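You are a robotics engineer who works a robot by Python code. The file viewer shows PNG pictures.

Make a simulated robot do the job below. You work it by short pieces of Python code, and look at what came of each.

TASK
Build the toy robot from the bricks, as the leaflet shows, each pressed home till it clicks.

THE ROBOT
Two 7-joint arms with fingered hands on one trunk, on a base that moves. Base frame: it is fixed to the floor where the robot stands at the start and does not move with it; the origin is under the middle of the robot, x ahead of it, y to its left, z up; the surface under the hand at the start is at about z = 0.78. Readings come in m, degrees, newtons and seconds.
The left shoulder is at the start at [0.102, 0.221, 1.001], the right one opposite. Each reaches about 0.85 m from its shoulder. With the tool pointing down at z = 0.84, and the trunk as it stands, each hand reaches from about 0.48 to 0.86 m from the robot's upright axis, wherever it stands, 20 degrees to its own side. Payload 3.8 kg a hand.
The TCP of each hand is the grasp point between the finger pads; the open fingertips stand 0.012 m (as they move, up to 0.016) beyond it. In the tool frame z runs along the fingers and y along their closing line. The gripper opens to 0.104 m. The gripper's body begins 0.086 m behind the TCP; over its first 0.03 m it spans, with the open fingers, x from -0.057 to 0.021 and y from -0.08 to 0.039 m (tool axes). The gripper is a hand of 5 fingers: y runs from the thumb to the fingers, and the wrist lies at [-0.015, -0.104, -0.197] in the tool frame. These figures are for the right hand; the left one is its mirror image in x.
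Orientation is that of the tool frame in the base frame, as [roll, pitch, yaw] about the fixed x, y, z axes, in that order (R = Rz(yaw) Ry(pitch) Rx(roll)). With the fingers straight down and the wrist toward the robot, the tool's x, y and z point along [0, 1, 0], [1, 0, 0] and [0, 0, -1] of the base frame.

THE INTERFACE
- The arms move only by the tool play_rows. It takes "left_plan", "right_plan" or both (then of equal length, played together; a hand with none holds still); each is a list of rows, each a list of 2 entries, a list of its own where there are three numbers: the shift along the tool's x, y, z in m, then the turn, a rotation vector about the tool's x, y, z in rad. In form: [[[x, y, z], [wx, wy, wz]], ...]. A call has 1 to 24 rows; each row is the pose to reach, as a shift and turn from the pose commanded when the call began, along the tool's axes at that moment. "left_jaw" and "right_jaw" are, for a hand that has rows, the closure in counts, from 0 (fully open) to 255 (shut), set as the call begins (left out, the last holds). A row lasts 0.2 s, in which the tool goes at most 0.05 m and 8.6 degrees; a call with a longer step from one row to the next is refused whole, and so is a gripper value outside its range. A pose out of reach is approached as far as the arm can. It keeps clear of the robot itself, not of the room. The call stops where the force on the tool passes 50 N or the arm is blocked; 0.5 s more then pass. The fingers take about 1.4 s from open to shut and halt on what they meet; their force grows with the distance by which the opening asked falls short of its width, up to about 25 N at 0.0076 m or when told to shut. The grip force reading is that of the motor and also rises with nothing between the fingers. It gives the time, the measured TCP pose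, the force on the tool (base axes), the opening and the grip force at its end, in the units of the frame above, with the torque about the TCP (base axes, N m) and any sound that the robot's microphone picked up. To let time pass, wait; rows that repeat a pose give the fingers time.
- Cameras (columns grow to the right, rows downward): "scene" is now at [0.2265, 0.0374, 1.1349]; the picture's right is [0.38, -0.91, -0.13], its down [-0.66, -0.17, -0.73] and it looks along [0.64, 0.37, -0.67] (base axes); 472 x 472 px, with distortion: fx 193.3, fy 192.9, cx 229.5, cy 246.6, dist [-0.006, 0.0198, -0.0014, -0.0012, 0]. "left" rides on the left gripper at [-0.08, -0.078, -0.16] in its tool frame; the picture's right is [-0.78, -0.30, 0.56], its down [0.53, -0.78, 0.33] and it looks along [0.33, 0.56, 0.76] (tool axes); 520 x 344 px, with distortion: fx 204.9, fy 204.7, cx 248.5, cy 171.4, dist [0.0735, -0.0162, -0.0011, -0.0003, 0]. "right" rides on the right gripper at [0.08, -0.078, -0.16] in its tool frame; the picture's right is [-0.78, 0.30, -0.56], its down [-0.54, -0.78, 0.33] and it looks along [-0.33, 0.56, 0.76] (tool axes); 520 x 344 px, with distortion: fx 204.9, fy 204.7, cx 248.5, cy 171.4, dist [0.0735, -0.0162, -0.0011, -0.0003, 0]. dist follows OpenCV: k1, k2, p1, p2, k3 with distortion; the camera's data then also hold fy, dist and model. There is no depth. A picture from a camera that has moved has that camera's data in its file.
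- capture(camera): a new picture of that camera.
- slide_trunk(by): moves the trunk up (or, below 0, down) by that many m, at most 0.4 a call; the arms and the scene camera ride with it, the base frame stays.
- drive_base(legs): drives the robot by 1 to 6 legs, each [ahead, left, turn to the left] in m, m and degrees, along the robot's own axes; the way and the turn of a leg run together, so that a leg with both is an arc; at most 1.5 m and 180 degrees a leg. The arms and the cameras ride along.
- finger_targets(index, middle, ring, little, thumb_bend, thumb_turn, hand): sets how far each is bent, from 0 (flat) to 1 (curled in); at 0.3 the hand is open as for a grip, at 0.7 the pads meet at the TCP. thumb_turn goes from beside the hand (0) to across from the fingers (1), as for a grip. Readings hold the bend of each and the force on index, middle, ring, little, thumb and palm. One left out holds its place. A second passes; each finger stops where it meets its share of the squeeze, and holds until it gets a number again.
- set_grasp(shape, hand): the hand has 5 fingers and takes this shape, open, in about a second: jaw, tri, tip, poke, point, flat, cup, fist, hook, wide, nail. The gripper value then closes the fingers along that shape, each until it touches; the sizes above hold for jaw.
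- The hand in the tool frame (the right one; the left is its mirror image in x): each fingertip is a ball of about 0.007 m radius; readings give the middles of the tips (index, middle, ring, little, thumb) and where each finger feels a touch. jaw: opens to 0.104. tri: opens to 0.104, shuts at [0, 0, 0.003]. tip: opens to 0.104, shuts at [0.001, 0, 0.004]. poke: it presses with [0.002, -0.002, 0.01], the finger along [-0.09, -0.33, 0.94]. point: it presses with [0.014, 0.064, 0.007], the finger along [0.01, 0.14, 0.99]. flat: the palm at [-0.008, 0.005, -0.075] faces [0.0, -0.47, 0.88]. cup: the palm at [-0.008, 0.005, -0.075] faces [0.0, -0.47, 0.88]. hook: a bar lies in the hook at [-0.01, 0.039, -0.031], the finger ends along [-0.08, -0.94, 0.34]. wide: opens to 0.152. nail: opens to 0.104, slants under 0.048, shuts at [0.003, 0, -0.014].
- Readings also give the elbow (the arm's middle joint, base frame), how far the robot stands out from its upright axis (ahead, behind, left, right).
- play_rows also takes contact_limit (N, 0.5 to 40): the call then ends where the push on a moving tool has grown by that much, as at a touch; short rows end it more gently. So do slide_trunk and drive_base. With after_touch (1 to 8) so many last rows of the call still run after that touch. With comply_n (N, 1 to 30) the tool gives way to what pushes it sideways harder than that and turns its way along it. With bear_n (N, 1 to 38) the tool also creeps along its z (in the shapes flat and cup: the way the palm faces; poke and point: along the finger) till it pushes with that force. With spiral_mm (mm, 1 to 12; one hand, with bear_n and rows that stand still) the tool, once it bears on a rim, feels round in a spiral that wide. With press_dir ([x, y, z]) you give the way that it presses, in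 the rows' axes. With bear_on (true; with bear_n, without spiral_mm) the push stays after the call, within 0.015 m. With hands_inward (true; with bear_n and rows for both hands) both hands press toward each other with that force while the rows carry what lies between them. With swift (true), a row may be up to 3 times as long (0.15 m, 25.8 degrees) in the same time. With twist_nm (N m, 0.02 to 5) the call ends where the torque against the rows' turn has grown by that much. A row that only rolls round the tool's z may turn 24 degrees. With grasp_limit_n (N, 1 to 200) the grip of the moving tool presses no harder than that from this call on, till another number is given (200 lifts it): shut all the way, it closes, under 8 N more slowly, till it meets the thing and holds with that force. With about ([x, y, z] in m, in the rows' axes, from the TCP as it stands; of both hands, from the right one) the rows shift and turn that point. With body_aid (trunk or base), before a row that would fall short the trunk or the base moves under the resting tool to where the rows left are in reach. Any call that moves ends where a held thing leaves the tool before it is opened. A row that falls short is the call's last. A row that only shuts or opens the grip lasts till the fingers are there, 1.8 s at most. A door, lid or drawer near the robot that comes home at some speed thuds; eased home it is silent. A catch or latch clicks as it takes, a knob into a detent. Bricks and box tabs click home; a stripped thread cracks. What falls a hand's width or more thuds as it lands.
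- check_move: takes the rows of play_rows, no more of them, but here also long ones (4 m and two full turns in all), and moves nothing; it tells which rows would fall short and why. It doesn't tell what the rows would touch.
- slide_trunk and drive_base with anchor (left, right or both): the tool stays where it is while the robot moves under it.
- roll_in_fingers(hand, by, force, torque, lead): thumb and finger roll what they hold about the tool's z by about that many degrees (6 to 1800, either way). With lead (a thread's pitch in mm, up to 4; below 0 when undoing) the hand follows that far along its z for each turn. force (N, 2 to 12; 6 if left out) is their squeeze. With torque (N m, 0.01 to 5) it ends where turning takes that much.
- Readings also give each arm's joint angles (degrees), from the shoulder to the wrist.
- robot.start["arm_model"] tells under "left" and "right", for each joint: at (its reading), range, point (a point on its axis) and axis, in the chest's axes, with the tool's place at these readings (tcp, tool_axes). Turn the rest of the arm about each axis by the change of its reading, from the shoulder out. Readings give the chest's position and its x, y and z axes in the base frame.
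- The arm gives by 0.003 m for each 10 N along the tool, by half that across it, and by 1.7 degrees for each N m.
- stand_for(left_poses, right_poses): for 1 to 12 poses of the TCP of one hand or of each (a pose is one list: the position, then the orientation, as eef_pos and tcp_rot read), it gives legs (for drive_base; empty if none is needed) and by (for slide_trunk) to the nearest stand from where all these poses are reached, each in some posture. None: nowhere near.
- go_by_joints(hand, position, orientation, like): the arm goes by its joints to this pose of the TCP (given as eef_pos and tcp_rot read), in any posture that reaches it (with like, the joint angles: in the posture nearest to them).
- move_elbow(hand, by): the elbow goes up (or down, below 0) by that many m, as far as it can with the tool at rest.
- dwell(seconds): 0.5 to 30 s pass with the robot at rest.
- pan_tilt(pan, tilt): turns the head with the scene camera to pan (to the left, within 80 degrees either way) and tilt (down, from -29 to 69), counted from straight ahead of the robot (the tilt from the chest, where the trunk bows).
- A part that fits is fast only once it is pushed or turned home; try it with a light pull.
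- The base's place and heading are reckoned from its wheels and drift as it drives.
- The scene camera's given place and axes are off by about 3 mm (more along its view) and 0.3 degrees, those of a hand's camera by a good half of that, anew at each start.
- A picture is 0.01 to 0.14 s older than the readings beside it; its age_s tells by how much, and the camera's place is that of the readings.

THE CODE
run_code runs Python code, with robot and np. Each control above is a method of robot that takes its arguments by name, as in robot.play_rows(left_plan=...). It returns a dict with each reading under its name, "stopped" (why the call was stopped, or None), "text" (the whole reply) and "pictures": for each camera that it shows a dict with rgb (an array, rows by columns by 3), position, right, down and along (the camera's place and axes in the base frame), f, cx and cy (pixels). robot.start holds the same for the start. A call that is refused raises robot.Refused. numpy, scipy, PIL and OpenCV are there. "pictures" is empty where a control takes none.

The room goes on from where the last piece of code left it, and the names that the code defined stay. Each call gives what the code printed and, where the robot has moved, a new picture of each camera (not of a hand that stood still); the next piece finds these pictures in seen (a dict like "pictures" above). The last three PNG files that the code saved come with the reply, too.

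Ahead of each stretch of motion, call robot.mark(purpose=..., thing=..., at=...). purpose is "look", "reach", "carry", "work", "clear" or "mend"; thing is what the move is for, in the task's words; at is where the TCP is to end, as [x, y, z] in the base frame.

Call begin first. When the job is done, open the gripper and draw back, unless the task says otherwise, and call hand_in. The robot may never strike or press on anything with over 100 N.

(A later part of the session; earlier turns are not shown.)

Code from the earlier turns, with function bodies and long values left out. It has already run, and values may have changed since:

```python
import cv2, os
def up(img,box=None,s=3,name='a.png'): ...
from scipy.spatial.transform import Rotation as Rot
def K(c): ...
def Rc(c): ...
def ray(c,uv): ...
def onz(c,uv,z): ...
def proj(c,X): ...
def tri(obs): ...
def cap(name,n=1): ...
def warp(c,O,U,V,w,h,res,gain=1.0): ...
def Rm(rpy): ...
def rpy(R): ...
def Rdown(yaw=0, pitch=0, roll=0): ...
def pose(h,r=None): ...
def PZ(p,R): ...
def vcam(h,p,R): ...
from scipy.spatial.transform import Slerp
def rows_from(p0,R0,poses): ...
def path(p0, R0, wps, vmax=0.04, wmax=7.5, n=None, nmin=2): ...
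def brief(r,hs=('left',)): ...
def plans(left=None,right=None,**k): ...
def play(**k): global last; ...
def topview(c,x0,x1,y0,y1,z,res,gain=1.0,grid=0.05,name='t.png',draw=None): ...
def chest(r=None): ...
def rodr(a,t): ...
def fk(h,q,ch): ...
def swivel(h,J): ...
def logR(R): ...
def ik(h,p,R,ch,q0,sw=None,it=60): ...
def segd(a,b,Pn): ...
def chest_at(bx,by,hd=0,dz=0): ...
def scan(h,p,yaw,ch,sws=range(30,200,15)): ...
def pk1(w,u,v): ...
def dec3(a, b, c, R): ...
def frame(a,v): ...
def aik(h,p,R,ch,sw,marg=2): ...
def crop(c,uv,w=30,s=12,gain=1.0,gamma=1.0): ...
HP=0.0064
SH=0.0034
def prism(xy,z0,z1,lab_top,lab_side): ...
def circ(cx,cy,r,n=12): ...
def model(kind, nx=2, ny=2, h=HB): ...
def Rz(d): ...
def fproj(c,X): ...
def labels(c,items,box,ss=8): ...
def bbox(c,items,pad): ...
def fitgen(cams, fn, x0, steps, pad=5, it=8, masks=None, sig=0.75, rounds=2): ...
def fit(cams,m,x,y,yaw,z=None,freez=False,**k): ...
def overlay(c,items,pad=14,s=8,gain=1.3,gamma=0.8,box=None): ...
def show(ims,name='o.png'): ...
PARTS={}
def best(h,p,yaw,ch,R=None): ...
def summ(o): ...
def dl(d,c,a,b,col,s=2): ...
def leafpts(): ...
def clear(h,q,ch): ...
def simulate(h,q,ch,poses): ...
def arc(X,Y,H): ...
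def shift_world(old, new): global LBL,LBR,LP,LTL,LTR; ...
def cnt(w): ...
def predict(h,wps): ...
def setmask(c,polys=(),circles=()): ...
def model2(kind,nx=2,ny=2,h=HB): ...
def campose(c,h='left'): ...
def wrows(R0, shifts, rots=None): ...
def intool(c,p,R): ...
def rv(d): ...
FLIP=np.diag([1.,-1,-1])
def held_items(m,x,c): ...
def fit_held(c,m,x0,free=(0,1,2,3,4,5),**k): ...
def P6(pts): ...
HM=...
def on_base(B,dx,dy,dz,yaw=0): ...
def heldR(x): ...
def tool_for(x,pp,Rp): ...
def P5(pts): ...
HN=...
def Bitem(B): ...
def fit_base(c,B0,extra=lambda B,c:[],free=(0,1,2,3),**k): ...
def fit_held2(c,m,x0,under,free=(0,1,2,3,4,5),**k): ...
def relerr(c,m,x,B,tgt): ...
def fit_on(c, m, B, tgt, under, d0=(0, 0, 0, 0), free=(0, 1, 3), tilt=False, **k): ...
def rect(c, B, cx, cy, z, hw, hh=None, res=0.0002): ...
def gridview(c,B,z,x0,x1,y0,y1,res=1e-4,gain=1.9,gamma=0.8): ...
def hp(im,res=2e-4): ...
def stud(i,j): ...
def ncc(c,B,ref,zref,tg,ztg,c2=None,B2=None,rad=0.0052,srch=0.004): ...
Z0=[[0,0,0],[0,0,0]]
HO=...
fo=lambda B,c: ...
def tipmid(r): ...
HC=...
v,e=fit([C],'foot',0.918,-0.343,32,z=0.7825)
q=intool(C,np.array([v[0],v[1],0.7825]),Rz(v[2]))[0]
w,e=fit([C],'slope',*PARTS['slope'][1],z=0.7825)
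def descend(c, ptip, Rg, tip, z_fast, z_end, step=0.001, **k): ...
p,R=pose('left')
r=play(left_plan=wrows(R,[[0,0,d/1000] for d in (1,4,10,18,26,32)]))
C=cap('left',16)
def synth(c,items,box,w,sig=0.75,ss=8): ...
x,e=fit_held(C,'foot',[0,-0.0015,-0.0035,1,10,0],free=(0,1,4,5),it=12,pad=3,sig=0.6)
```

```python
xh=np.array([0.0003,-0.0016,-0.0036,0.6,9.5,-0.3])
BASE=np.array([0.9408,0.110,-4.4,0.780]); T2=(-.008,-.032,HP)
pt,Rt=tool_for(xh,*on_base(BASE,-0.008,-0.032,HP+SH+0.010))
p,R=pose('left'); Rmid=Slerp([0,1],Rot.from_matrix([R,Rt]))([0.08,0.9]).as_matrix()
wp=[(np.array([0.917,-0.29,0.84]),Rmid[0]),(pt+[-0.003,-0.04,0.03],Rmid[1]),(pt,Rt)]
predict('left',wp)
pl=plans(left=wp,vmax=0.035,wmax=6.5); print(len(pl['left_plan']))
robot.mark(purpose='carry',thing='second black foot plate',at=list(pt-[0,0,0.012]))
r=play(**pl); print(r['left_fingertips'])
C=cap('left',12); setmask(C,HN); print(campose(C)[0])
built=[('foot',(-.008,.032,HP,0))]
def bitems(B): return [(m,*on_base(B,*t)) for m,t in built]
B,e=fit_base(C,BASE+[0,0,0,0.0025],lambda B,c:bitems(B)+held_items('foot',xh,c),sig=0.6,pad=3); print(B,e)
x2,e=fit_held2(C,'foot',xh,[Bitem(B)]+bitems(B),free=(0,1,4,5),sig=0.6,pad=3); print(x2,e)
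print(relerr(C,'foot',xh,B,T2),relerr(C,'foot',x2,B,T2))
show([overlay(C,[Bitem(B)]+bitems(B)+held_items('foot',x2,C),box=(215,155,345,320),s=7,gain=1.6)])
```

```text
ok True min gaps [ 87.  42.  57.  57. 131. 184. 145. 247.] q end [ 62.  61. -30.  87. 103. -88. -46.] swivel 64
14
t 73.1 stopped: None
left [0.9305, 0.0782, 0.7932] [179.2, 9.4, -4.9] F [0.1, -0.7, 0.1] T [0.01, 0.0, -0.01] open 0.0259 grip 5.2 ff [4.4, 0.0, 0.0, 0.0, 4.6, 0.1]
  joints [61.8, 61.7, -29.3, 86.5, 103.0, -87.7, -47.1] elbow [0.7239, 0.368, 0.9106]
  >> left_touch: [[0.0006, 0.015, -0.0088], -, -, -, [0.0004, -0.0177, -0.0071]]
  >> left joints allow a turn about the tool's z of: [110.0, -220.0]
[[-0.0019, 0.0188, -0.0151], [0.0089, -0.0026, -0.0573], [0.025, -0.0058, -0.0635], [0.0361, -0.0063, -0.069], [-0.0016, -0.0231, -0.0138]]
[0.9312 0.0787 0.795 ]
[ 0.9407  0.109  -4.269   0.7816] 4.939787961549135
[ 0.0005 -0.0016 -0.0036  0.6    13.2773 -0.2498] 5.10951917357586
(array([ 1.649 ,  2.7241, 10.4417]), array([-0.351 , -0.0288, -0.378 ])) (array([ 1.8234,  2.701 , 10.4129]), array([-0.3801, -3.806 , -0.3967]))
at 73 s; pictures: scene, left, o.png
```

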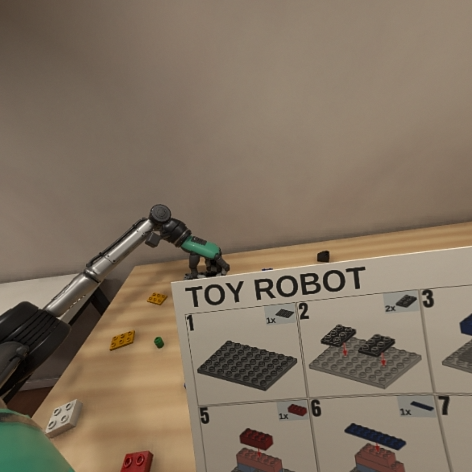

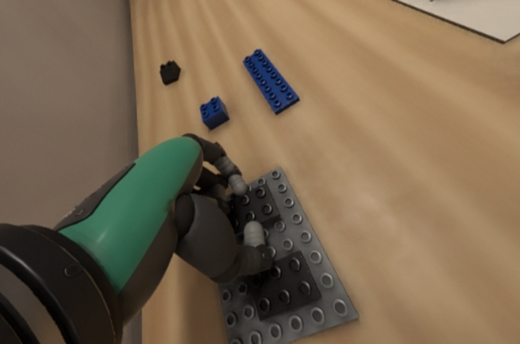

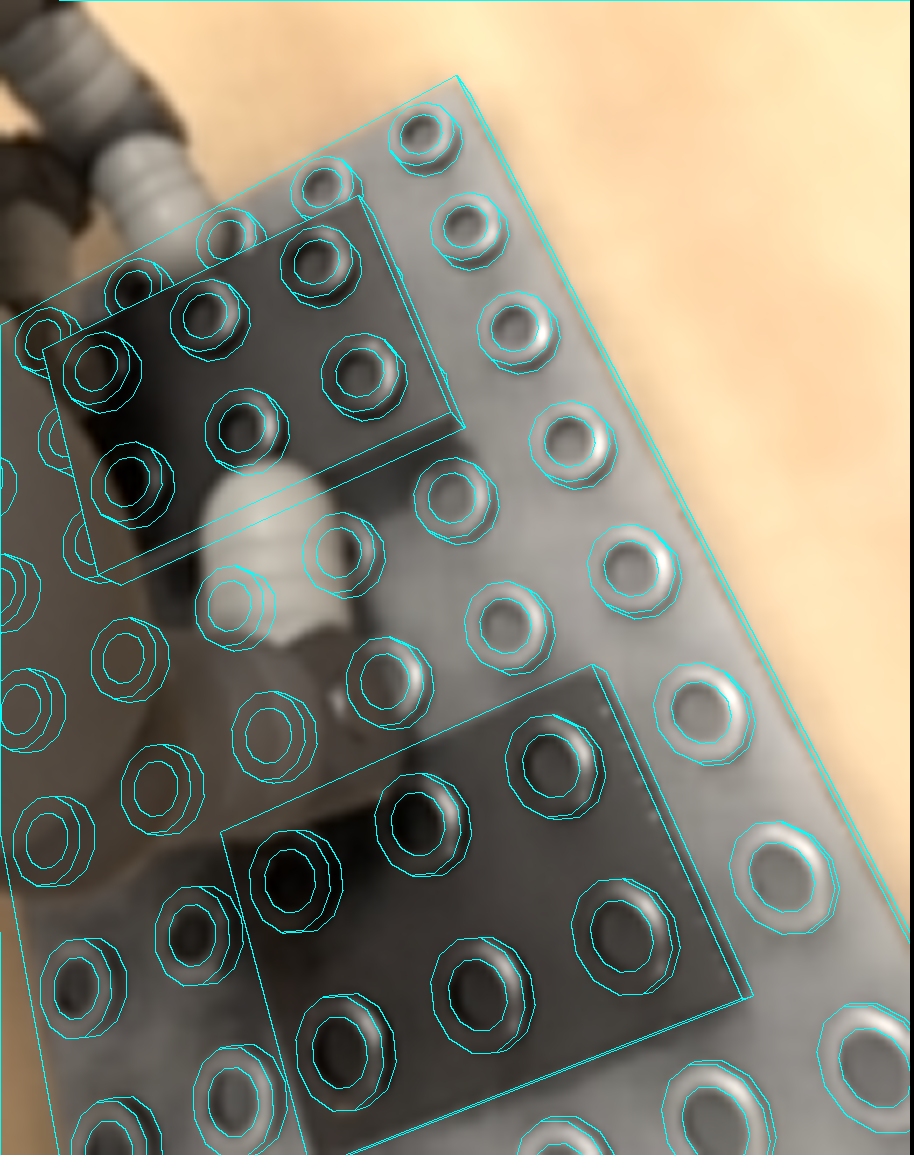

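```python
def lower(c,x,B,tgt,limit=2.5,gap=0.0025,over=0.005,step=0.0008,**k):
    p,R=campose(c); t=np.r_[tgt,0][:4]+[0,0,SH,0]; pt,Rt=tool_for(x,*on_base(B,*t)); Rs=Slerp([0,1],Rot.from_matrix([R,Rt]))
    h=p[2]-pt[2]; n=max(2,int(np.ceil((h-gap)/0.003))); ps=[]
    for i in range(1,n+1):
        f=min(1,i/max(1,n-1)); q=p+(pt-p)*f; q[2]=p[2]-(h-gap)*i/n; ps.append((q,Rs(f).as_matrix()))
    for d in np.arange(gap-1.5*step,-over,-step): ps.append((pt+[0,0,d],Rt))
    return play(left_plan=rows_from(p,R,ps[:24]),contact_limit=limit,**k)
x2[4]=12
robot.mark(purpose='work',thing='second black foot plate',at=[0.929,0.076,0.785])
r=lower(C,x2,B,T2); print(r['left_fingertips'])
C=cap('left',12); setmask(C,HN); print(campose(C)[0])
B,e=fit_base(C,B,lambda B,c:bitems(B)+held_items('foot',x2,c),sig=0.6,pad=3); print(B,e)
d,e,it=fit_on(C,'foot',B,T2,[Bitem(B)]+bitems(B),(0,0,SH,0),sig=0.6,pad=3); print(d*[1000,1000,1000,1,1,1],e)
for ref in ((5,5),(4,4)):
    print(ref,[ncc(C,B,ref,HP+SH,t,2*HP+2*SH).round(2).tolist() for t in ((4,5),(4,6),(3,5),(3,6))])
show([gridview(C,B,HP+SH,-.05,.016,-.068,0),gridview(C,B,2*HP+2*SH,-.05,.016,-.068,0)])
```

```text
t 75.1 stopped: stopped in row 8 (left hand): the force on the tool changed by as much as was asked; the commanded pose now lies on the row's line, as far along as the tool got
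left [0.927, 0.0755, 0.7865] [179.6, 11.8, -4.5] F [0.7, 0.9, 1.6] T [0.02, 0.04, 0.02] open 0.0258 grip 5.4 ff [5.4, 0.0, 0.1, 0.0, 5.9, 0.0]
  joints [62.1, 60.4, -30.1, 85.3, 102.8, -88.4, -45.9] elbow [0.7281, 0.3626, 0.9039]
  >> left_touch: [[0.0007, 0.0148, -0.0087], -, -, -, [0.0006, -0.0163, -0.0073]]
  >> left joints allow a turn about the tool's z of: [60.0, -230.0]
  >> stopped in row 8 (left hand): the force on the tool changed by as much as was asked; the commanded pose now lies on the row's line, as far along as the tool got
[[-0.0023, 0.0193, -0.0126], [0.0089, -0.0026, -0.0573], [0.0247, -0.0054, -0.064], [0.0361, -0.0063, -0.069], [-0.0013, -0.0218, -0.0151]]
[0.927  0.0757 0.7871]
[ 0.94    0.1097 -4.3285  0.7811] 4.835887243369839
[-1.5022 -2.1087  3.4    -0.1904  0.      0.    ] 5.24594520274631
(5, 5) [[-1.4, -2.0, 0.88], [-1.4, -2.0, 0.86], [-1.2, -2.2, 0.71], [-1.4, -2.0, 0.84]]
(4, 4) [[-1.4, -2.0, 0.83], [-1.4, -2.2, 0.77], [-1.4, -2.2, 0.75], [-1.4, -2.0, 0.8]]
at 75 s; pictures: scene, left, o.png
```

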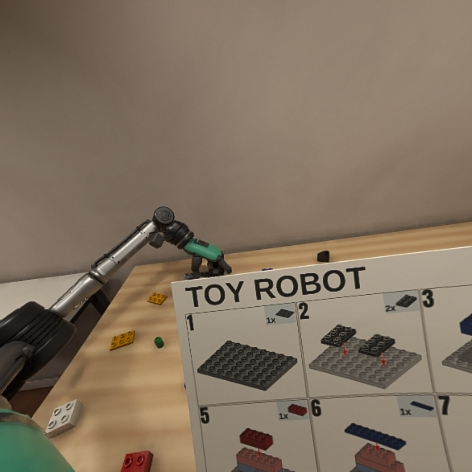

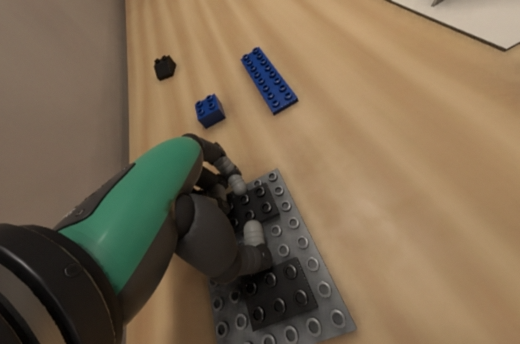

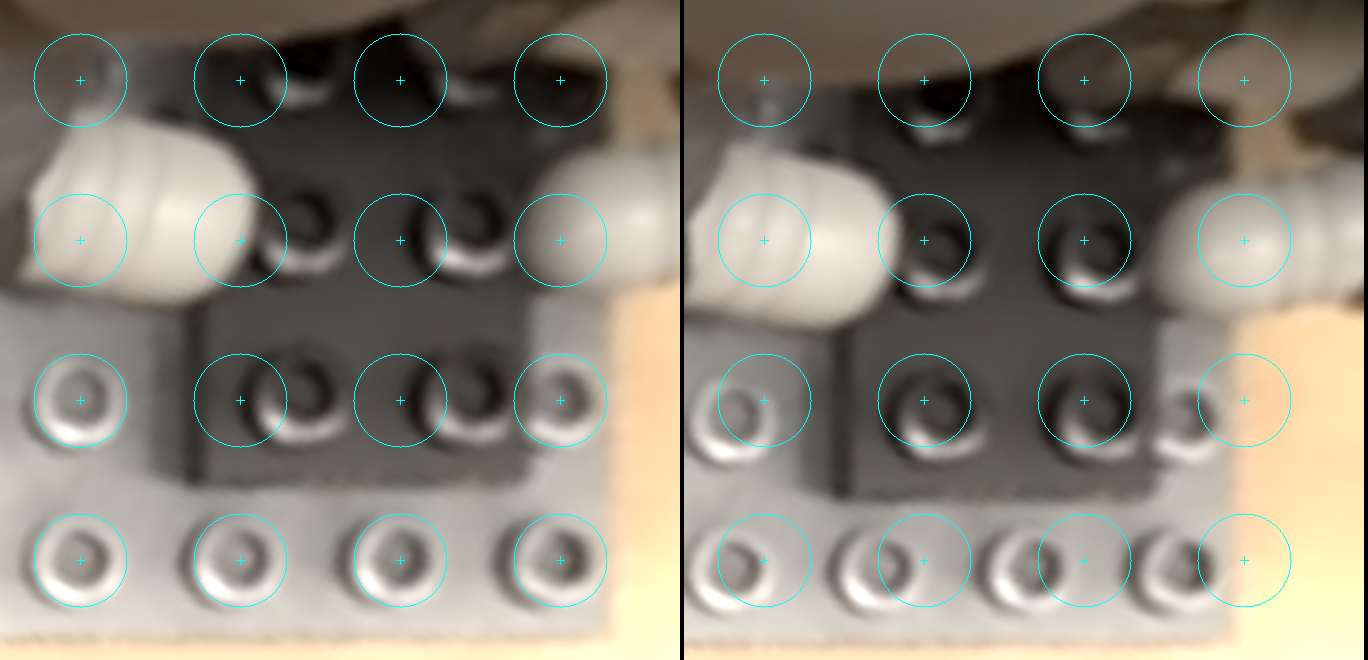

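```python
def nudge(c,B,d,limit=3,lift=0.001,dyaw=0,about=None,down=0.005,**k):
    p,R=campose(c); lat=Rz(B[2])@[d[0],d[1],0]; Rn=Rz(dyaw)@R
    if about is not None: lat=lat+R@about-Rn@about
    ps=([(p+[0,0,lift],R)] if lift>0 else [])+[(p+lat+[0,0,lift],Rn)]+[(p+lat+[0,0,z],Rn) for z in np.arange(lift-0.0007,-down,-0.0007)]
    return play(left_plan=rows_from(p,R,ps[:24]),contact_limit=limit,**k)
r=nudge(C,B,(0.0014,0.0020))
C=cap('left',12); setmask(C,HN); print(campose(C)[0])
B,e=fit_base(C,B,lambda B,c:bitems(B)+held_items('foot',x2,c),sig=0.6,pad=3); print(B,e)
d,e,it=fit_on(C,'foot',B,T2,[Bitem(B)]+bitems(B),(0,0,SH,0),sig=0.6,pad=3); print(d*[1000,1000,1000,1,1,1],e)
for ref in ((5,5),(4,4)):
    print(ref,[ncc(C,B,ref,HP+SH,t,2*HP+2*SH).round(2).tolist() for t in ((4,5),(4,6),(3,5),(3,6))])
```

```text
t 77.2 stopped: stopped in row 8 (left hand): the force on the tool changed by as much as was asked; the commanded pose now lies on the row's line, as far along as the tool got
left [0.9283, 0.0762, 0.7848] [179.6, 11.8, -4.5] F [0.7, -0.3, 1.9] T [0.0, -0.01, -0.04] open 0.0259 grip 4.9 ff [5.5, 0.0, 0.1, 0.0, 6.0, 0.0]
  joints [62.2, 60.2, -30.1, 84.7, 102.7, -88.6, -46.3] elbow [0.7256, 0.3629, 0.9036]
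  >> left_touch: [[0.0001, 0.0144, -0.0087], -, -, -, [0.0014, -0.0159, -0.008]]
  >> left joints allow a turn about the tool's z of: [60.0, -230.0]
  >> stopped in row 8 (left hand): the force on the tool changed by as much as was asked; the commanded pose now lies on the row's line, as far along as the tool got
[0.9291 0.0754 0.787 ]
[ 0.9404  0.1078 -4.1225  0.7819] 4.909359711667789
[-0.2636  0.0857  3.4     0.0549  0.      0.    ] 5.006376216705279
(5, 5) [[0.0, 0.0, 0.84], [0.0, 0.0, 0.85], [0.0, 0.0, 0.67], [0.0, 0.2, 0.84]]
(4, 4) [[0.0, 0.2, 0.78], [0.0, 0.2, 0.69], [0.0, 0.0, 0.73], [-0.2, 0.2, 0.71]]
at 77 s; pictures: scene
```

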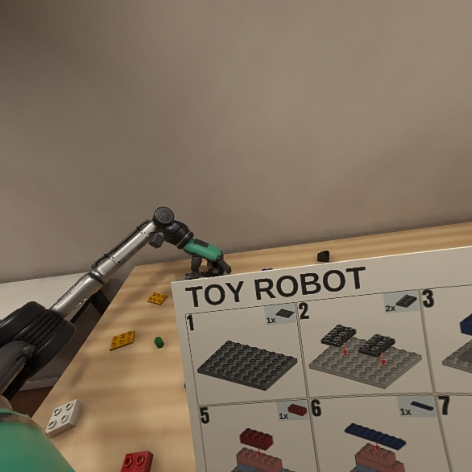

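```python
def let_go_nail(c,yaw,h=0.014,w=0.040):
    p,R=campose(c); R0=Rdown(yaw,0.8); Rs=Slerp([0,1],Rot.from_matrix([R,R0]))
    tipc=np.array([-0.002,0,-0.007]); c0=p+R@tipc
    ps=[(c0+[0,0,a*h]-Rs(f).as_matrix()@tipc,Rs(f).as_matrix()) for a,f in ((0.01,0),(0.06,0),(.3,0.15),(.7,0.55),(.95,0.9),(1,1))]
    return play(left_plan=rows_from(p,R,ps),left_jaw=cnt(w))
r=let_go_nail(C,-94.3,0.015,0.038)
C=cap('left',10); setmask(C,HO); print(campose(C)[0])
B,e=fit_base(C,B,lambda B,c:bitems(B)+[('foot',*on_base(B,-.008,-.032,HP+0.002))],sig=0.6,pad=3); print(B,e)
d,e,it=fit_on(C,'foot',B,T2,[Bitem(B)]+bitems(B),(0,0,0.002,0),sig=0.6,pad=3); print(d*[1000,1000,1000,1,1,1],e)
show([overlay(C,[Bitem(B)]+bitems(B)+it,box=(215,155,325,270),s=8,gain=1.9)])
```

```text
t 79.5 stopped: None
left [0.9301, 0.0765, 0.8009] [179.1, -0.1, -4.4] F [-0.6, 0.7, 0.2] T [0.0, -0.04, -0.02] open 0.0377 grip 0.0 ff [0.1, 0.0, 0.1, 0.0, 0.0, 0.0]
  joints [56.5, 66.8, -26.1, 96.0, 100.6, -79.1, -47.4] elbow [0.7129, 0.3925, 0.9193]
  >> left joints allow a turn about the tool's z of: [130.0, -200.0]
[0.9309 0.0767 0.8016]
[ 0.9407  0.1105 -4.2941  0.7823] 4.454234850964822
[ 0.3423 -0.4304  2.      0.0218  0.      0.    ] 4.8348264060086725
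at 80 s; pictures: scene, left, o.png
```

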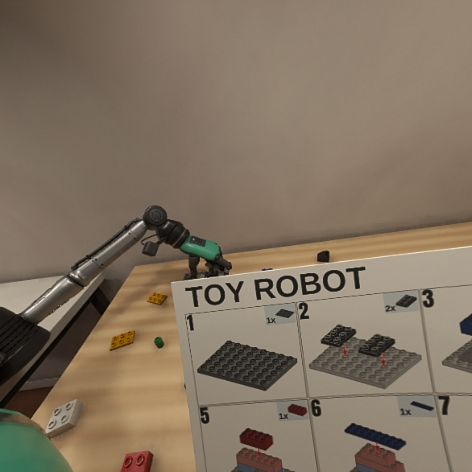

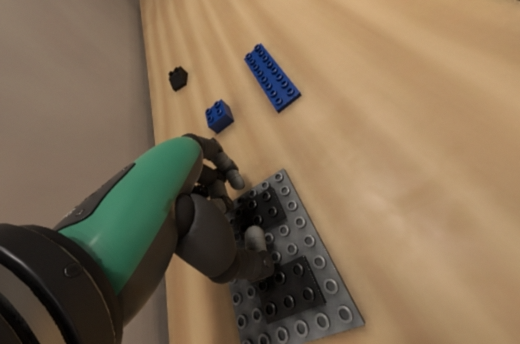

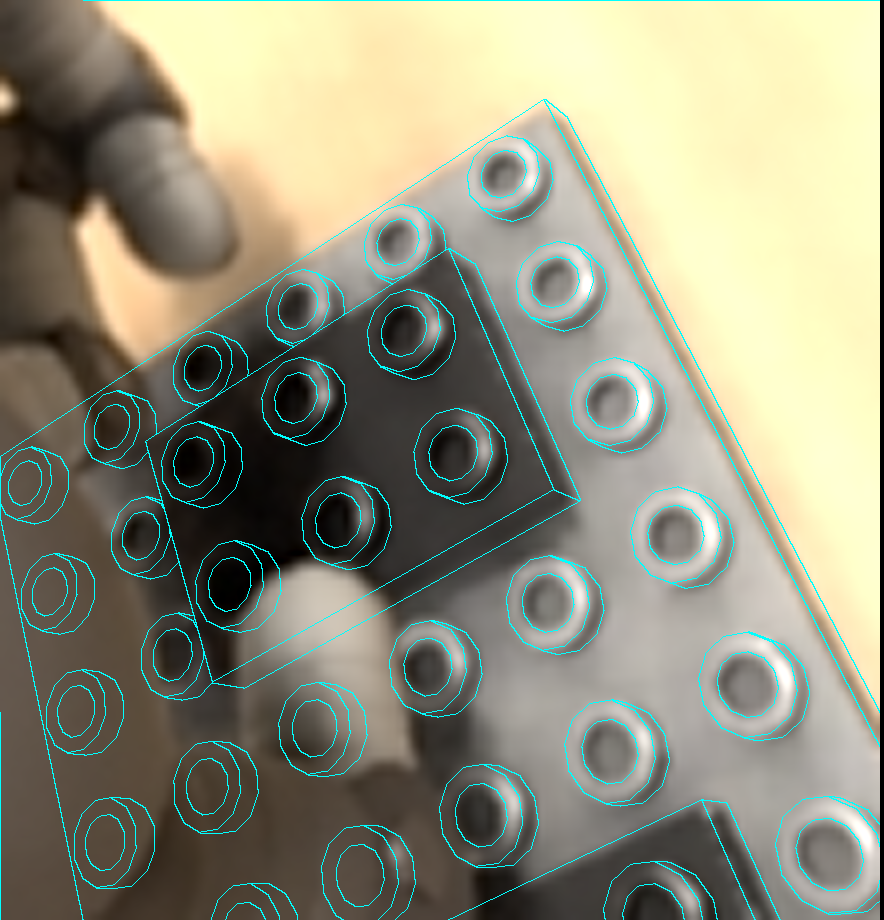

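```python
def press_tips(c,B,xy,depth,limit=28,tip=(-0.003,-0.001,-0.006),step=0.0015):
    p,R=campose(c); pf,_=on_base(B,xy[0],xy[1],0); lat=pf-(p+R@np.array(tip)); lat[2]=0; print('lat',lat)
    r=play(left_plan=[Z0],left_jaw=255,grasp_limit_n=20)
    ds=np.arange(2,depth*1000+.1,step*1000)/1000
    return play(left_plan=wrows(R,[lat*min(1,(i+1)/2)+[0,0,-d] for i,d in enumerate(ds)]),contact_limit=limit)
r=press_tips(C,B,(-.008,-.032),0.026)
C=cap('left',8); print(campose(C)[0])
```

```text
lat [0.0023 0.0012 0.    ]
t 81.7 stopped: None
left [0.9296, 0.0761, 0.801] [179.0, -0.1, -4.4] F [-0.2, 0.1, 0.4] T [-0.02, 0.05, 0.01] open 0.0 grip 5.5 ff [0.1, 0.0, 0.1, 0.0, 0.0, 0.0]
  joints [56.4, 66.9, -26.1, 96.1, 100.7, -79.1, -47.3] elbow [0.7129, 0.3925, 0.9193]
  >> left_mean force: [-0.01, -0.11, 0.11]
  >> right_mean force: [-0.04, 0.02, -0.06]
  >> left joints allow a turn about the tool's z of: [130.0, -200.0]
t 85.2 stopped: None
left [0.931, 0.0768, 0.7895] [178.3, -0.4, -4.4] F [-1.3, 1.3, 22.8] T [-0.1, 0.11, 0.01] open 0.0 grip 19.9 ff [0.0, 0.1, 0.1, 0.0, 0.1, 0.0]
  joints [54.6, 66.5, -25.9, 95.0, 100.7, -77.4, -49.4] elbow [0.7089, 0.3903, 0.9149]
  >> left joints allow a turn about the tool's z of: [130.0, -200.0]
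  >> heard: click
[0.9327 0.0765 0.7894]
at 85 s; pictures: scene, left
```

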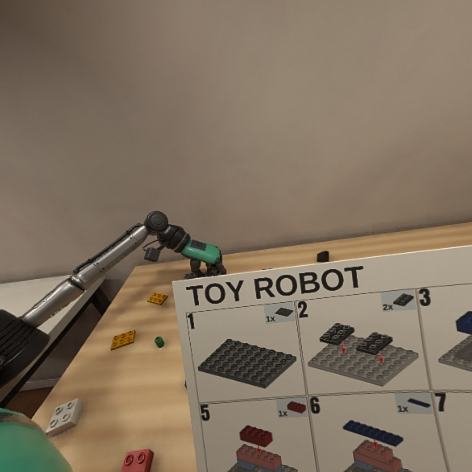

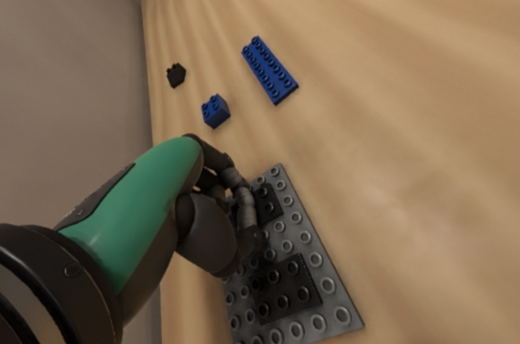

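```python
built.append(('foot',(-.008,-.032,HP,0)))
pc=np.array([0.9319,0.0773,0.775]); Rcm=Rdown(-94.4,1.0)
wp=[(np.array([0.931,0.068,0.822]),Rcm),(np.array([0.926,-0.03,0.843]),Rdown(-95,1)),(np.array([0.9246,-0.0767,0.838]),Rdown(-95,1))]
robot.mark(purpose='reach',thing='first blue leg brick',at=[0.9246,-0.0767,0.796])
r=play(left_plan=rows_from(pc,Rcm,path(pc,Rcm,wp,vmax=0.038)))
last=robot.set_grasp(shape='tri',hand='left'); print(last['left_fingertips'],last['left_opening'])
C=cap('left',10); print(campose(C)[0]); up(C['rgb'],None,2.5,'l.png')
v,e=fit([C],'b22',0.9246,-0.0767,-5,z=0.782,sig=0.6,pad=3); print(v,e,intool(C,np.array([v[0],v[1],0.782]),Rz(v[2]))[0])
show([overlay(C,[('b22',np.array([v[0],v[1],.782]),Rz(v[2]))],14,10,gain=1.8)])
```

```text
t 87.6 stopped: None
left [0.9254, -0.0763, 0.8366] [179.0, 0.2, -4.9] F [0.5, 1.2, 0.4] T [-0.02, 0.02, 0.02] open 0.0 grip 20.1 ff [0.0, 0.0, 0.1, 0.0, 0.0, 0.1]
  joints [77.7, 42.9, -38.8, 86.7, 85.7, -83.9, -33.5] elbow [0.7628, 0.2693, 0.9047]
  >> left joints allow a turn about the tool's z of: [70.0, -220.0]
[[-0.0062, 0.0529, 0.0057], [0.0094, 0.0504, 0.0043], [0.0247, -0.0059, -0.0585], [0.0372, -0.0069, -0.0647], [-0.0008, -0.0568, 0.0018]] 0.0966
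[ 0.9262 -0.0771  0.838 ]
[ 0.9255 -0.0801 -6.8059] 4.295010609974522 [-0.0003  0.0022  0.056 ]
at 89 s; pictures: scene, left, l.png, o.png
```

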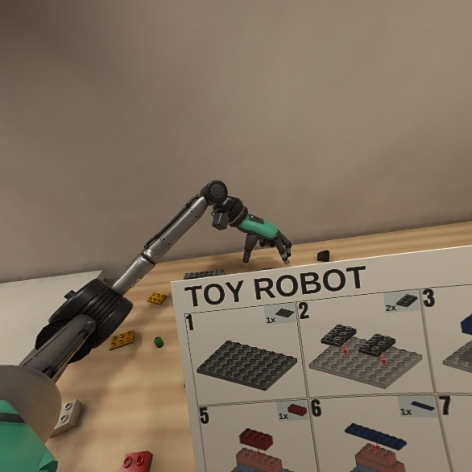

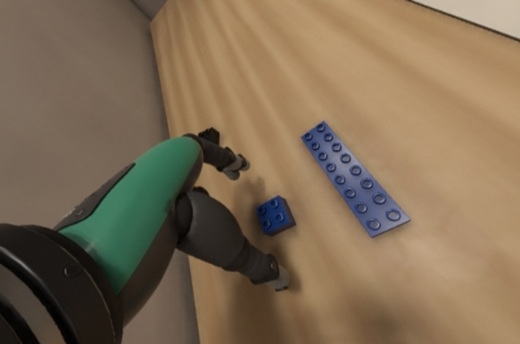

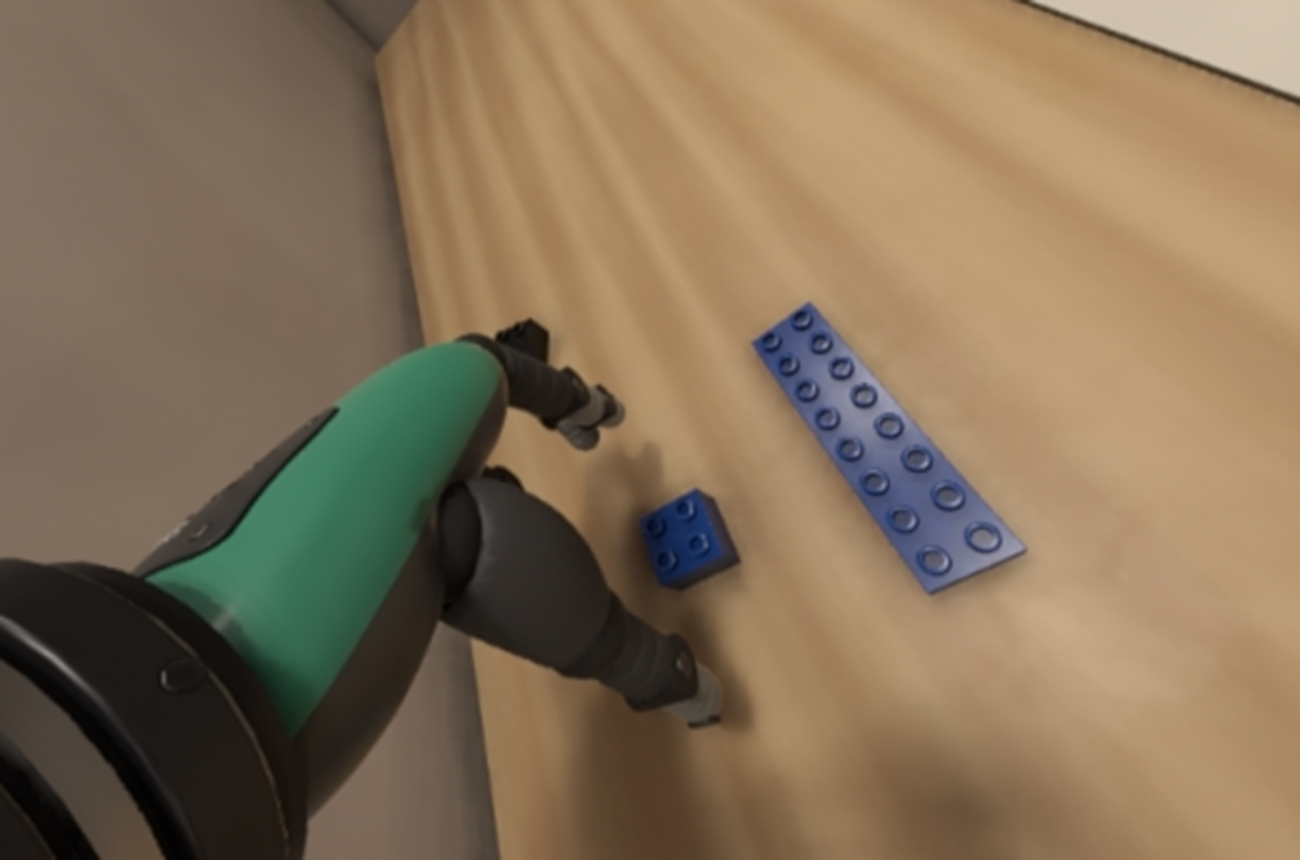

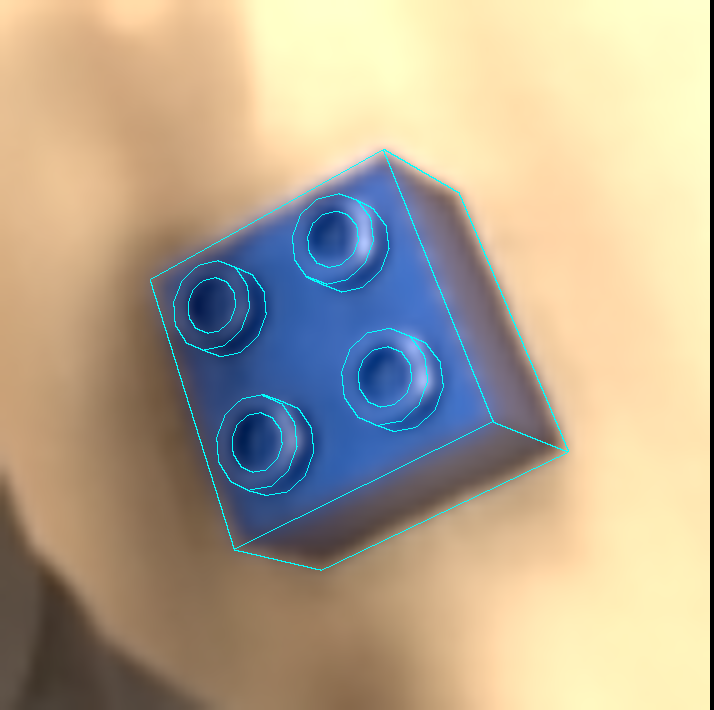

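```python
def goto_cam(c,pt,Rt,vmax=0.02,via=None,**k):
    p,R=campose(c); return play(left_plan=rows_from(p,R,path(p,R,(via or [])+[(pt,Rt)],vmax=vmax)),**k)
def grasp_pose(v,ztab,hgrip,yaw,off=(0.0015,-0.001,0.0038),pitch=1.5):
    Rg=Rdown(yaw,pitch); return np.array([v[0],v[1],ztab+hgrip])-Rg@np.array(off),Rg
pt,Rt=grasp_pose(v,0.782,0.012,v[2]-90)
r=goto_cam(C,pt,Rt,vmax=0.012,left_jaw=cnt(0.048)); print(r['left_fingertips'])
Cg=cap('left',8); print(campose(Cg)[0],pt)
r=play(left_plan=[Z0],left_jaw=255,grasp_limit_n=200); print(r['left_fingertips'])
C=cap('left',10); show([crop(Cg,(255,205),50,6,1.6,0.8),crop(C,(255,205),50,6,1.6,0.8)])
```

```text
t 90.3 stopped: None
left [0.9239, -0.08, 0.7979] [178.8, -0.2, -6.5] F [0.7, -0.5, -0.3] T [-0.01, -0.02, 0.05] open 0.0478 grip 0.0 ff [0.0, 0.0, 0.1, 0.0, 0.1, 0.1]
  joints [73.4, 42.7, -39.4, 86.6, 84.8, -80.3, -37.2] elbow [0.7608, 0.2745, 0.8901]
  >> left joints allow a turn about the tool's z of: [80.0, -210.0]
[[-0.0075, 0.0318, 0.0047], [0.0087, 0.0311, 0.0043], [0.0252, -0.0071, -0.0552], [0.0362, -0.0078, -0.0611], [0.0004, -0.0316, 0.0031]]
[ 0.9237 -0.0804  0.7987] [ 0.9239 -0.0808  0.7978]
t 92.0 stopped: None
left [0.924, -0.0799, 0.7979] [178.8, -0.2, -6.5] F [0.2, -0.2, 1.2] T [0.01, -0.02, -0.01] open 0.0239 grip 25.3 ff [11.5, 11.1, 0.0, 0.0, 22.4, 0.1]
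  joints [73.4, 42.7, -39.4, 86.6, 84.8, -80.3, -37.2] elbow [0.7608, 0.2745, 0.8901]
  >> left_mean force: [-0.09, 0.09, -0.02]
  >> left_touch: [[-0.0089, 0.0155, 0.0038], [0.0097, 0.0148, 0.0043], -, -, [0.0003, -0.0167, 0.003]]
  >> right_mean force: [0.07, -0.01, 0.06]
  >> left joints allow a turn about the tool's z of: [80.0, -210.0]
[[-0.0085, 0.0198, 0.0041], [0.0092, 0.0189, 0.0037], [0.0257, -0.0068, -0.0597], [0.0363, -0.0071, -0.0664], [0.0, -0.0217, 0.0026]]
at 92 s; pictures: scene, left, o.png
```

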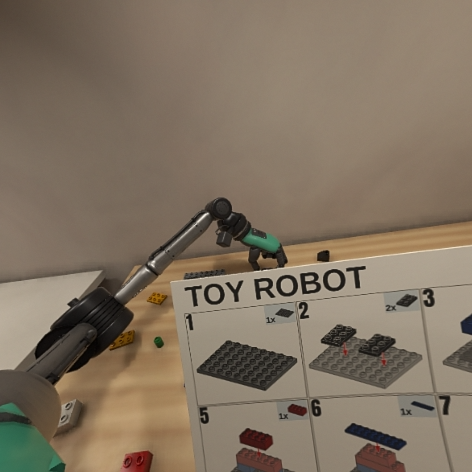

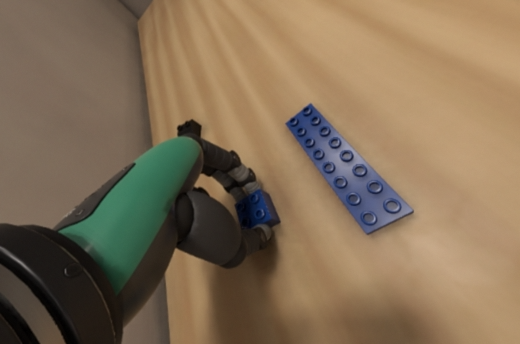

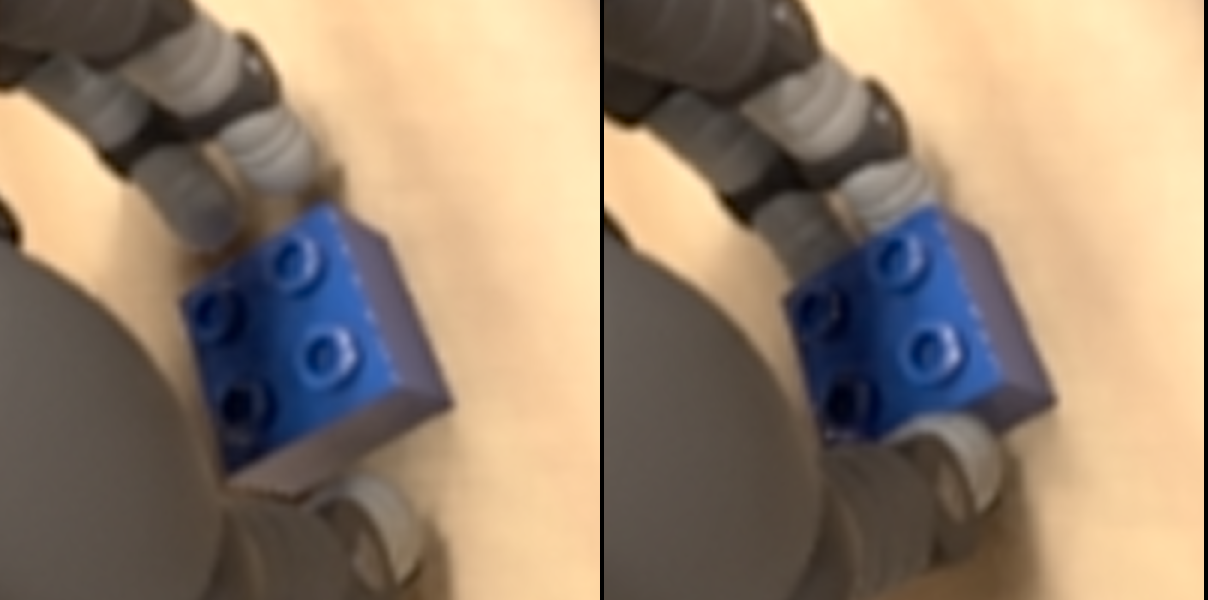

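```python
KW=dict(sig=0.6,pad=3)
def to_held(c,pp,Rp):
    q,Rq=intool(c,pp,Rp); M=Rq@FLIP; zz=M[:,2]; ax=np.cross([0,0,1.],zz); t=np.degrees(ax); rz=np.degrees(logR(rv(t).T@M))[2]; return np.r_[q,t[0],t[1],rz]
def PC(pts,cx=255,cy=205,w=50,s=6,ox=0): return [(cx-w+(x-ox)/s,cy-w+y/s) for x,y in pts]
HT=[PC([(604,240),(700,290),(770,350),(815,420),(828,442),(885,432),(930,405),(980,408),(1010,450),(1005,520),(900,600),(900,700),(500,700)],ox=604),
    PC([(604,0),(830,0),(915,120),(942,200),(925,203),(785,287),(700,200),(604,130)],ox=604),[(0,130),(200,130),(215,200),(245,240),(245,290),(0,344)]]
setmask(C,HT)
print(fit([Cg],'p8',*PARTS['p8'][1][:3],z=0.782,freez=True,**KW))
vg,e=fit([Cg],'b22',*v,z=0.782,freez=True,**KW); print(vg,e); xg=to_held(Cg,vg[[0,1,3]],Rz(vg[2])); print('table',xg)
x,e=fit_held(C,'b22',xg,free=(0,1,5),**KW); print(x,e); print(fit_held(C,'b22',x,**KW))
xh=x; T3=(0,-.032,2*HP); BASE=np.array([0.9406,0.1098,-4.3,0.782])
pt,Rt=tool_for(xh,*on_base(BASE,0,-.032,2*HP+SH+0.006)); print(pt)
p,R=campose(C)
robot.mark(purpose='carry',thing='first blue leg brick',at=list(pt-[0,0,0.008]))
r=goto_cam(C,pt,Rt,vmax=0.028,via=[(p+[0,0.008,0.025],R),(pt+[-0.002,-0.03,0.022],Rt),(pt+[0,0,0.009],Rt)]); print(r['left_fingertips'])
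C=cap('left',12); setmask(C,HT); print(campose(C)[0])
def measure(c,m,x,B,tgt,free=(0,1,5)):
    B,e=fit_base(c,B,lambda B,c:bitems(B)+held_items(m,x,c),**KW)
    x2,e2=fit_held2(c,m,x,[Bitem(B)]+bitems(B),free=free,**KW); er=relerr(c,m,x2,B,tgt)
    print('B',B,round(e,2),'held',x2*[1000,1000,1000,1,1,1],round(e2,2),'\n  err mm',er[0],'deg',er[1]); return B,x2,er
def view(c,m,x,B,s=7,gain=1.6,name='o.png'):
    its=[Bitem(B)]+bitems(B)+(held_items(m,x,c) if m else []); b=bbox(c,its,6); b=(max(b[0],205),b[1],b[2],b[3]); s=int(min(s,1100/max(b[2]-b[0],b[3]-b[1]))); show([overlay(c,its,box=b,s=s,gain=gain)],name)
B,x2,er=measure(C,'b22',xh,BASE,T3); view(C,'b22',x2,B)
```

```text
(array([ 0.8398, -0.0813, -3.1575,  0.7821]), np.float64(7.46761152370466))
[ 0.9252 -0.0798 -6.5362  0.7806] 3.969082638864227
table [ 0.0014 -0.0011  0.018   1.2615 -0.1931 -0.0844]
[ 0.0013 -0.0007  0.018   1.2615 -0.1931 -0.4854] 4.225449770751667
(array([ 0.002 , -0.0002,  0.0188,  1.3069,  1.7325, -0.4098]), np.float64(3.7907524684748406))
[0.9369 0.0777 0.8223]
t 94.3 stopped: None
left [0.9354, 0.0787, 0.8195] [178.4, -0.2, -4.9] F [0.0, 0.4, -0.5] T [0.06, 0.01, -0.02] open 0.0233 grip 24.6 ff [11.7, 11.4, 0.0, 0.0, 23.0, 0.1]
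  joints [59.3, 66.3, -25.6, 94.4, 101.4, -81.9, -47.6] elbow [0.716, 0.3882, 0.9222]
  >> left_touch: [[-0.009, 0.0148, 0.0041], [0.0093, 0.0154, 0.004], -, -, [0.0, -0.0172, 0.0032]]
  >> left joints allow a turn about the tool's z of: [130.0, -210.0]
[[-0.0085, 0.0198, 0.0041], [0.0092, 0.0189, 0.0037], [0.0253, -0.0042, -0.0644], [0.0368, -0.0064, -0.0707], [0.0, -0.0217, 0.0026]]
[0.9367 0.0777 0.8205]
B [ 0.9414  0.1087 -4.0425  0.7813] 4.22 held [ 0.9263 -0.8282 18.0437  1.2615 -0.1931  0.0752] 3.84 
  err mm [-1.4906  1.0257  8.4019] deg [-0.264  -0.0386 -0.922 ]
at 94 s; pictures: scene, left, o.png
```

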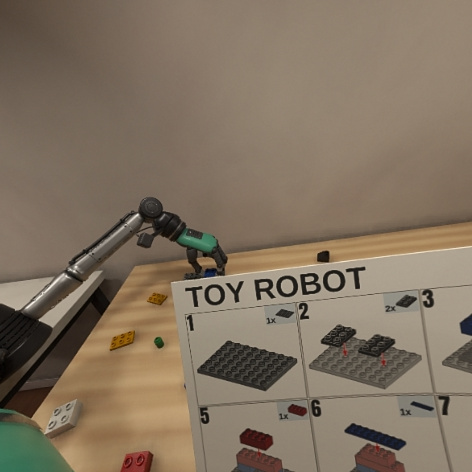

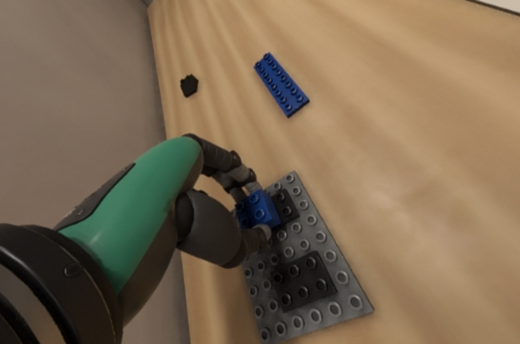

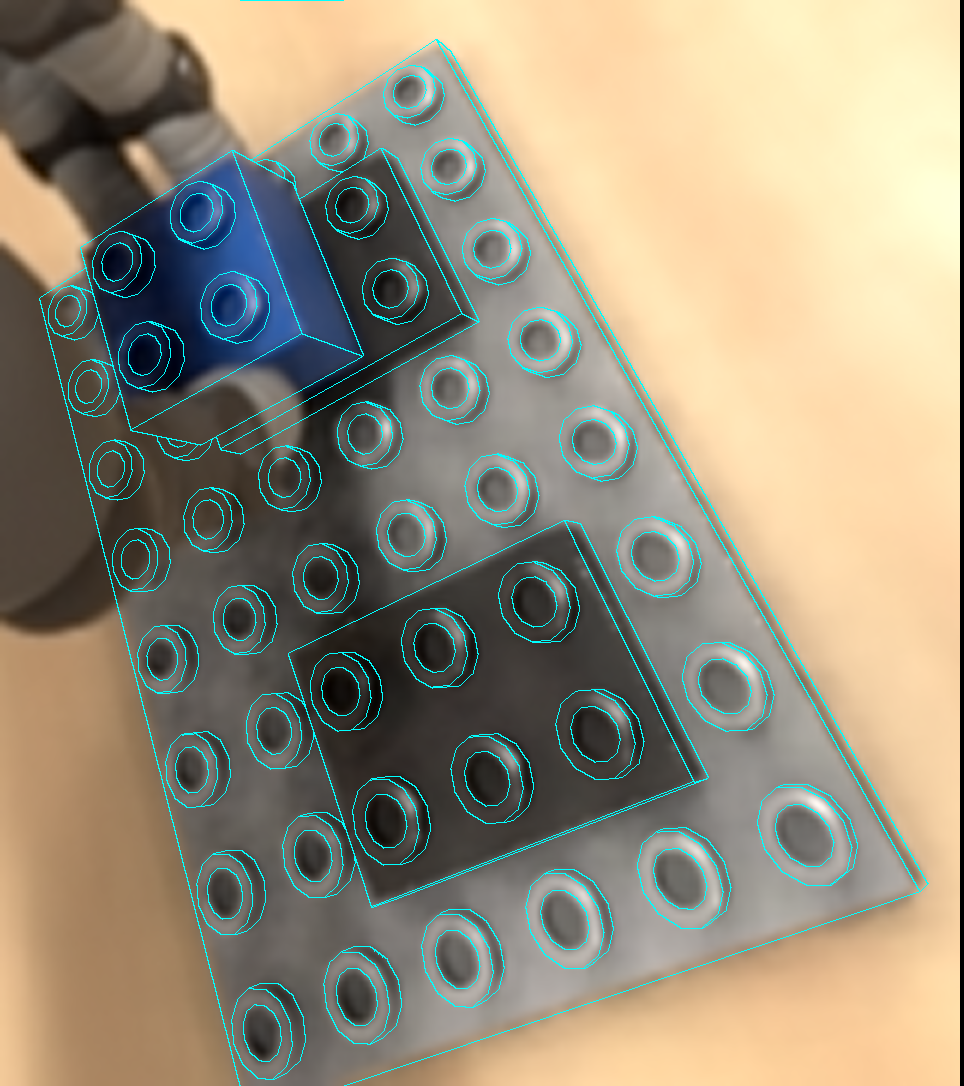

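```python
robot.mark(purpose='work',thing='first blue leg brick',at=[0.937,0.0777,0.811])
r=lower(C,x2,B,T3); C=cap('left',12); setmask(C,HT)
B,x2,er=measure(C,'b22',x2,B,T3); view(C,'b22',x2,B)
```

```text
t 96.6 stopped: stopped in row 9 (left hand): the force on the tool changed by as much as was asked; the commanded pose now lies on the row's line, as far along as the tool got
left [0.9381, 0.0762, 0.8132] [179.0, -0.2, -3.9] F [-0.1, 0.6, 1.7] T [-0.03, -0.03, 0.04] open 0.0233 grip 25.3 ff [12.0, 11.5, 0.0, 0.0, 23.7, 0.1]
  joints [59.2, 65.7, -26.2, 94.1, 100.2, -81.3, -46.9] elbow [0.7186, 0.3842, 0.9169]
  >> left_touch: [[-0.0088, 0.0151, 0.0039], [0.0092, 0.0146, 0.0044], -, -, [0.0001, -0.0163, 0.0029]]
  >> left joints allow a turn about the tool's z of: [130.0, -210.0]
  >> stopped in row 9 (left hand): the force on the tool changed by as much as was asked; the commanded pose now lies on the row's line, as far along as the tool got
B [ 0.9407  0.1083 -4.1675  0.782 ] 4.2 held [ 1.1604 -0.8283 18.0437  1.2615 -0.1931  0.0426] 3.67 
  err mm [ 1.3121 -0.2037  2.1539] deg [0.1689 0.0773 0.0722]
at 97 s; pictures: scene, left, o.png
```

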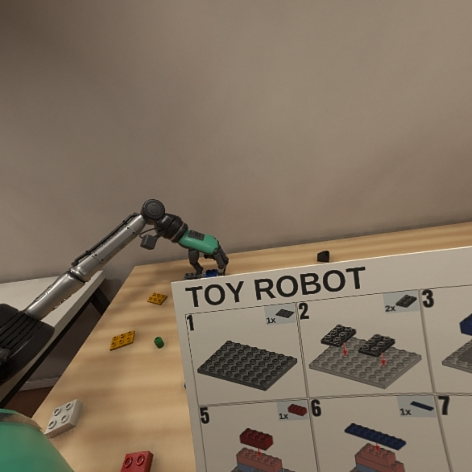

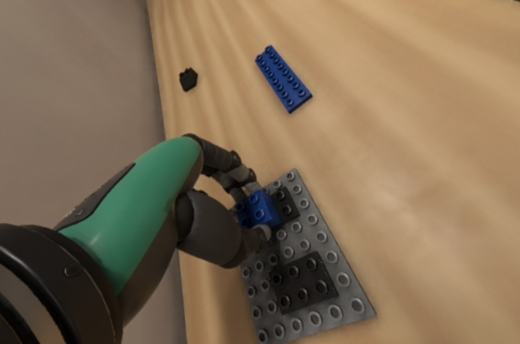

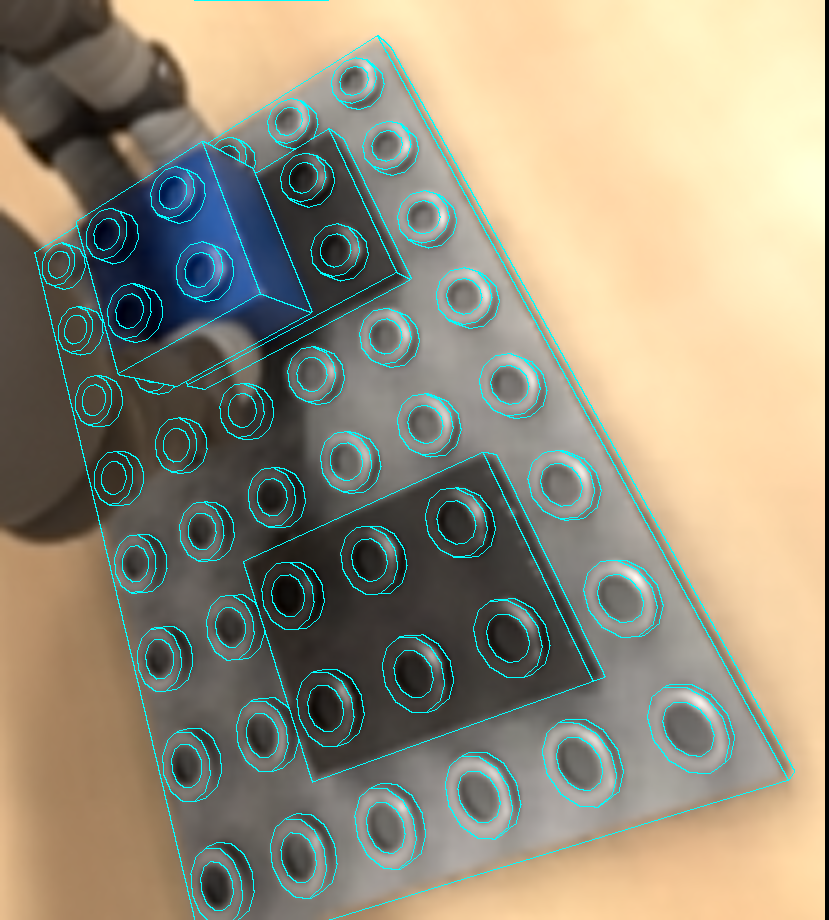

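```python
def press(c,B,d=(0,0),depth=0.016,limit=22,step=0.0012,**k):
    p,R=campose(c); lat=Rz(B[2])@[d[0],d[1],0]
    sh=([lat] if np.linalg.norm(lat)>2e-4 else [])+[lat+[0,0,-z] for z in np.arange(step,depth+1e-6,step)]
    return play(left_plan=wrows(R,sh[:24]),contact_limit=limit,**k)
r=press(C,B,(-0.0008,0)); print(r['left_fingertips'])
C=cap('left',12); setmask(C,HT)
B,x2,er=measure(C,'b22',x2,B,T3)
```

```text
t 99.9 stopped: None
left [0.9368, 0.0773, 0.808] [178.5, -0.5, -3.6] F [-0.1, 1.0, 17.8] T [0.13, -0.01, -0.02] open 0.0245 grip 24.6 ff [12.4, 12.8, 0.1, 0.1, 26.9, 0.0]
  joints [57.7, 66.0, -25.8, 94.4, 100.3, -79.8, -47.5] elbow [0.7183, 0.3875, 0.9194]
  >> left_touch: [[-0.0082, 0.014, 0.0029], [0.0088, 0.015, 0.0032], -, -, [-0.0002, -0.0173, 0.0031]]
  >> left joints allow a turn about the tool's z of: [130.0, -200.0]
  >> heard: click
[[-0.0082, 0.0186, 0.0034], [0.0092, 0.0184, 0.0025], [0.0253, -0.0042, -0.0644], [0.0368, -0.0064, -0.0707], [0.0006, -0.0222, 0.003]]
B [ 0.9404  0.1097 -3.9984  0.7846] 6.18 held [ 2.1508 -0.5392 18.0437  1.2615 -0.1931 -0.1325] 4.31 
  err mm [ 1.4195 -1.9499 -6.9342] deg [-0.2182 -0.3228  0.2917]
at 100 s; pictures: scene, left
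```

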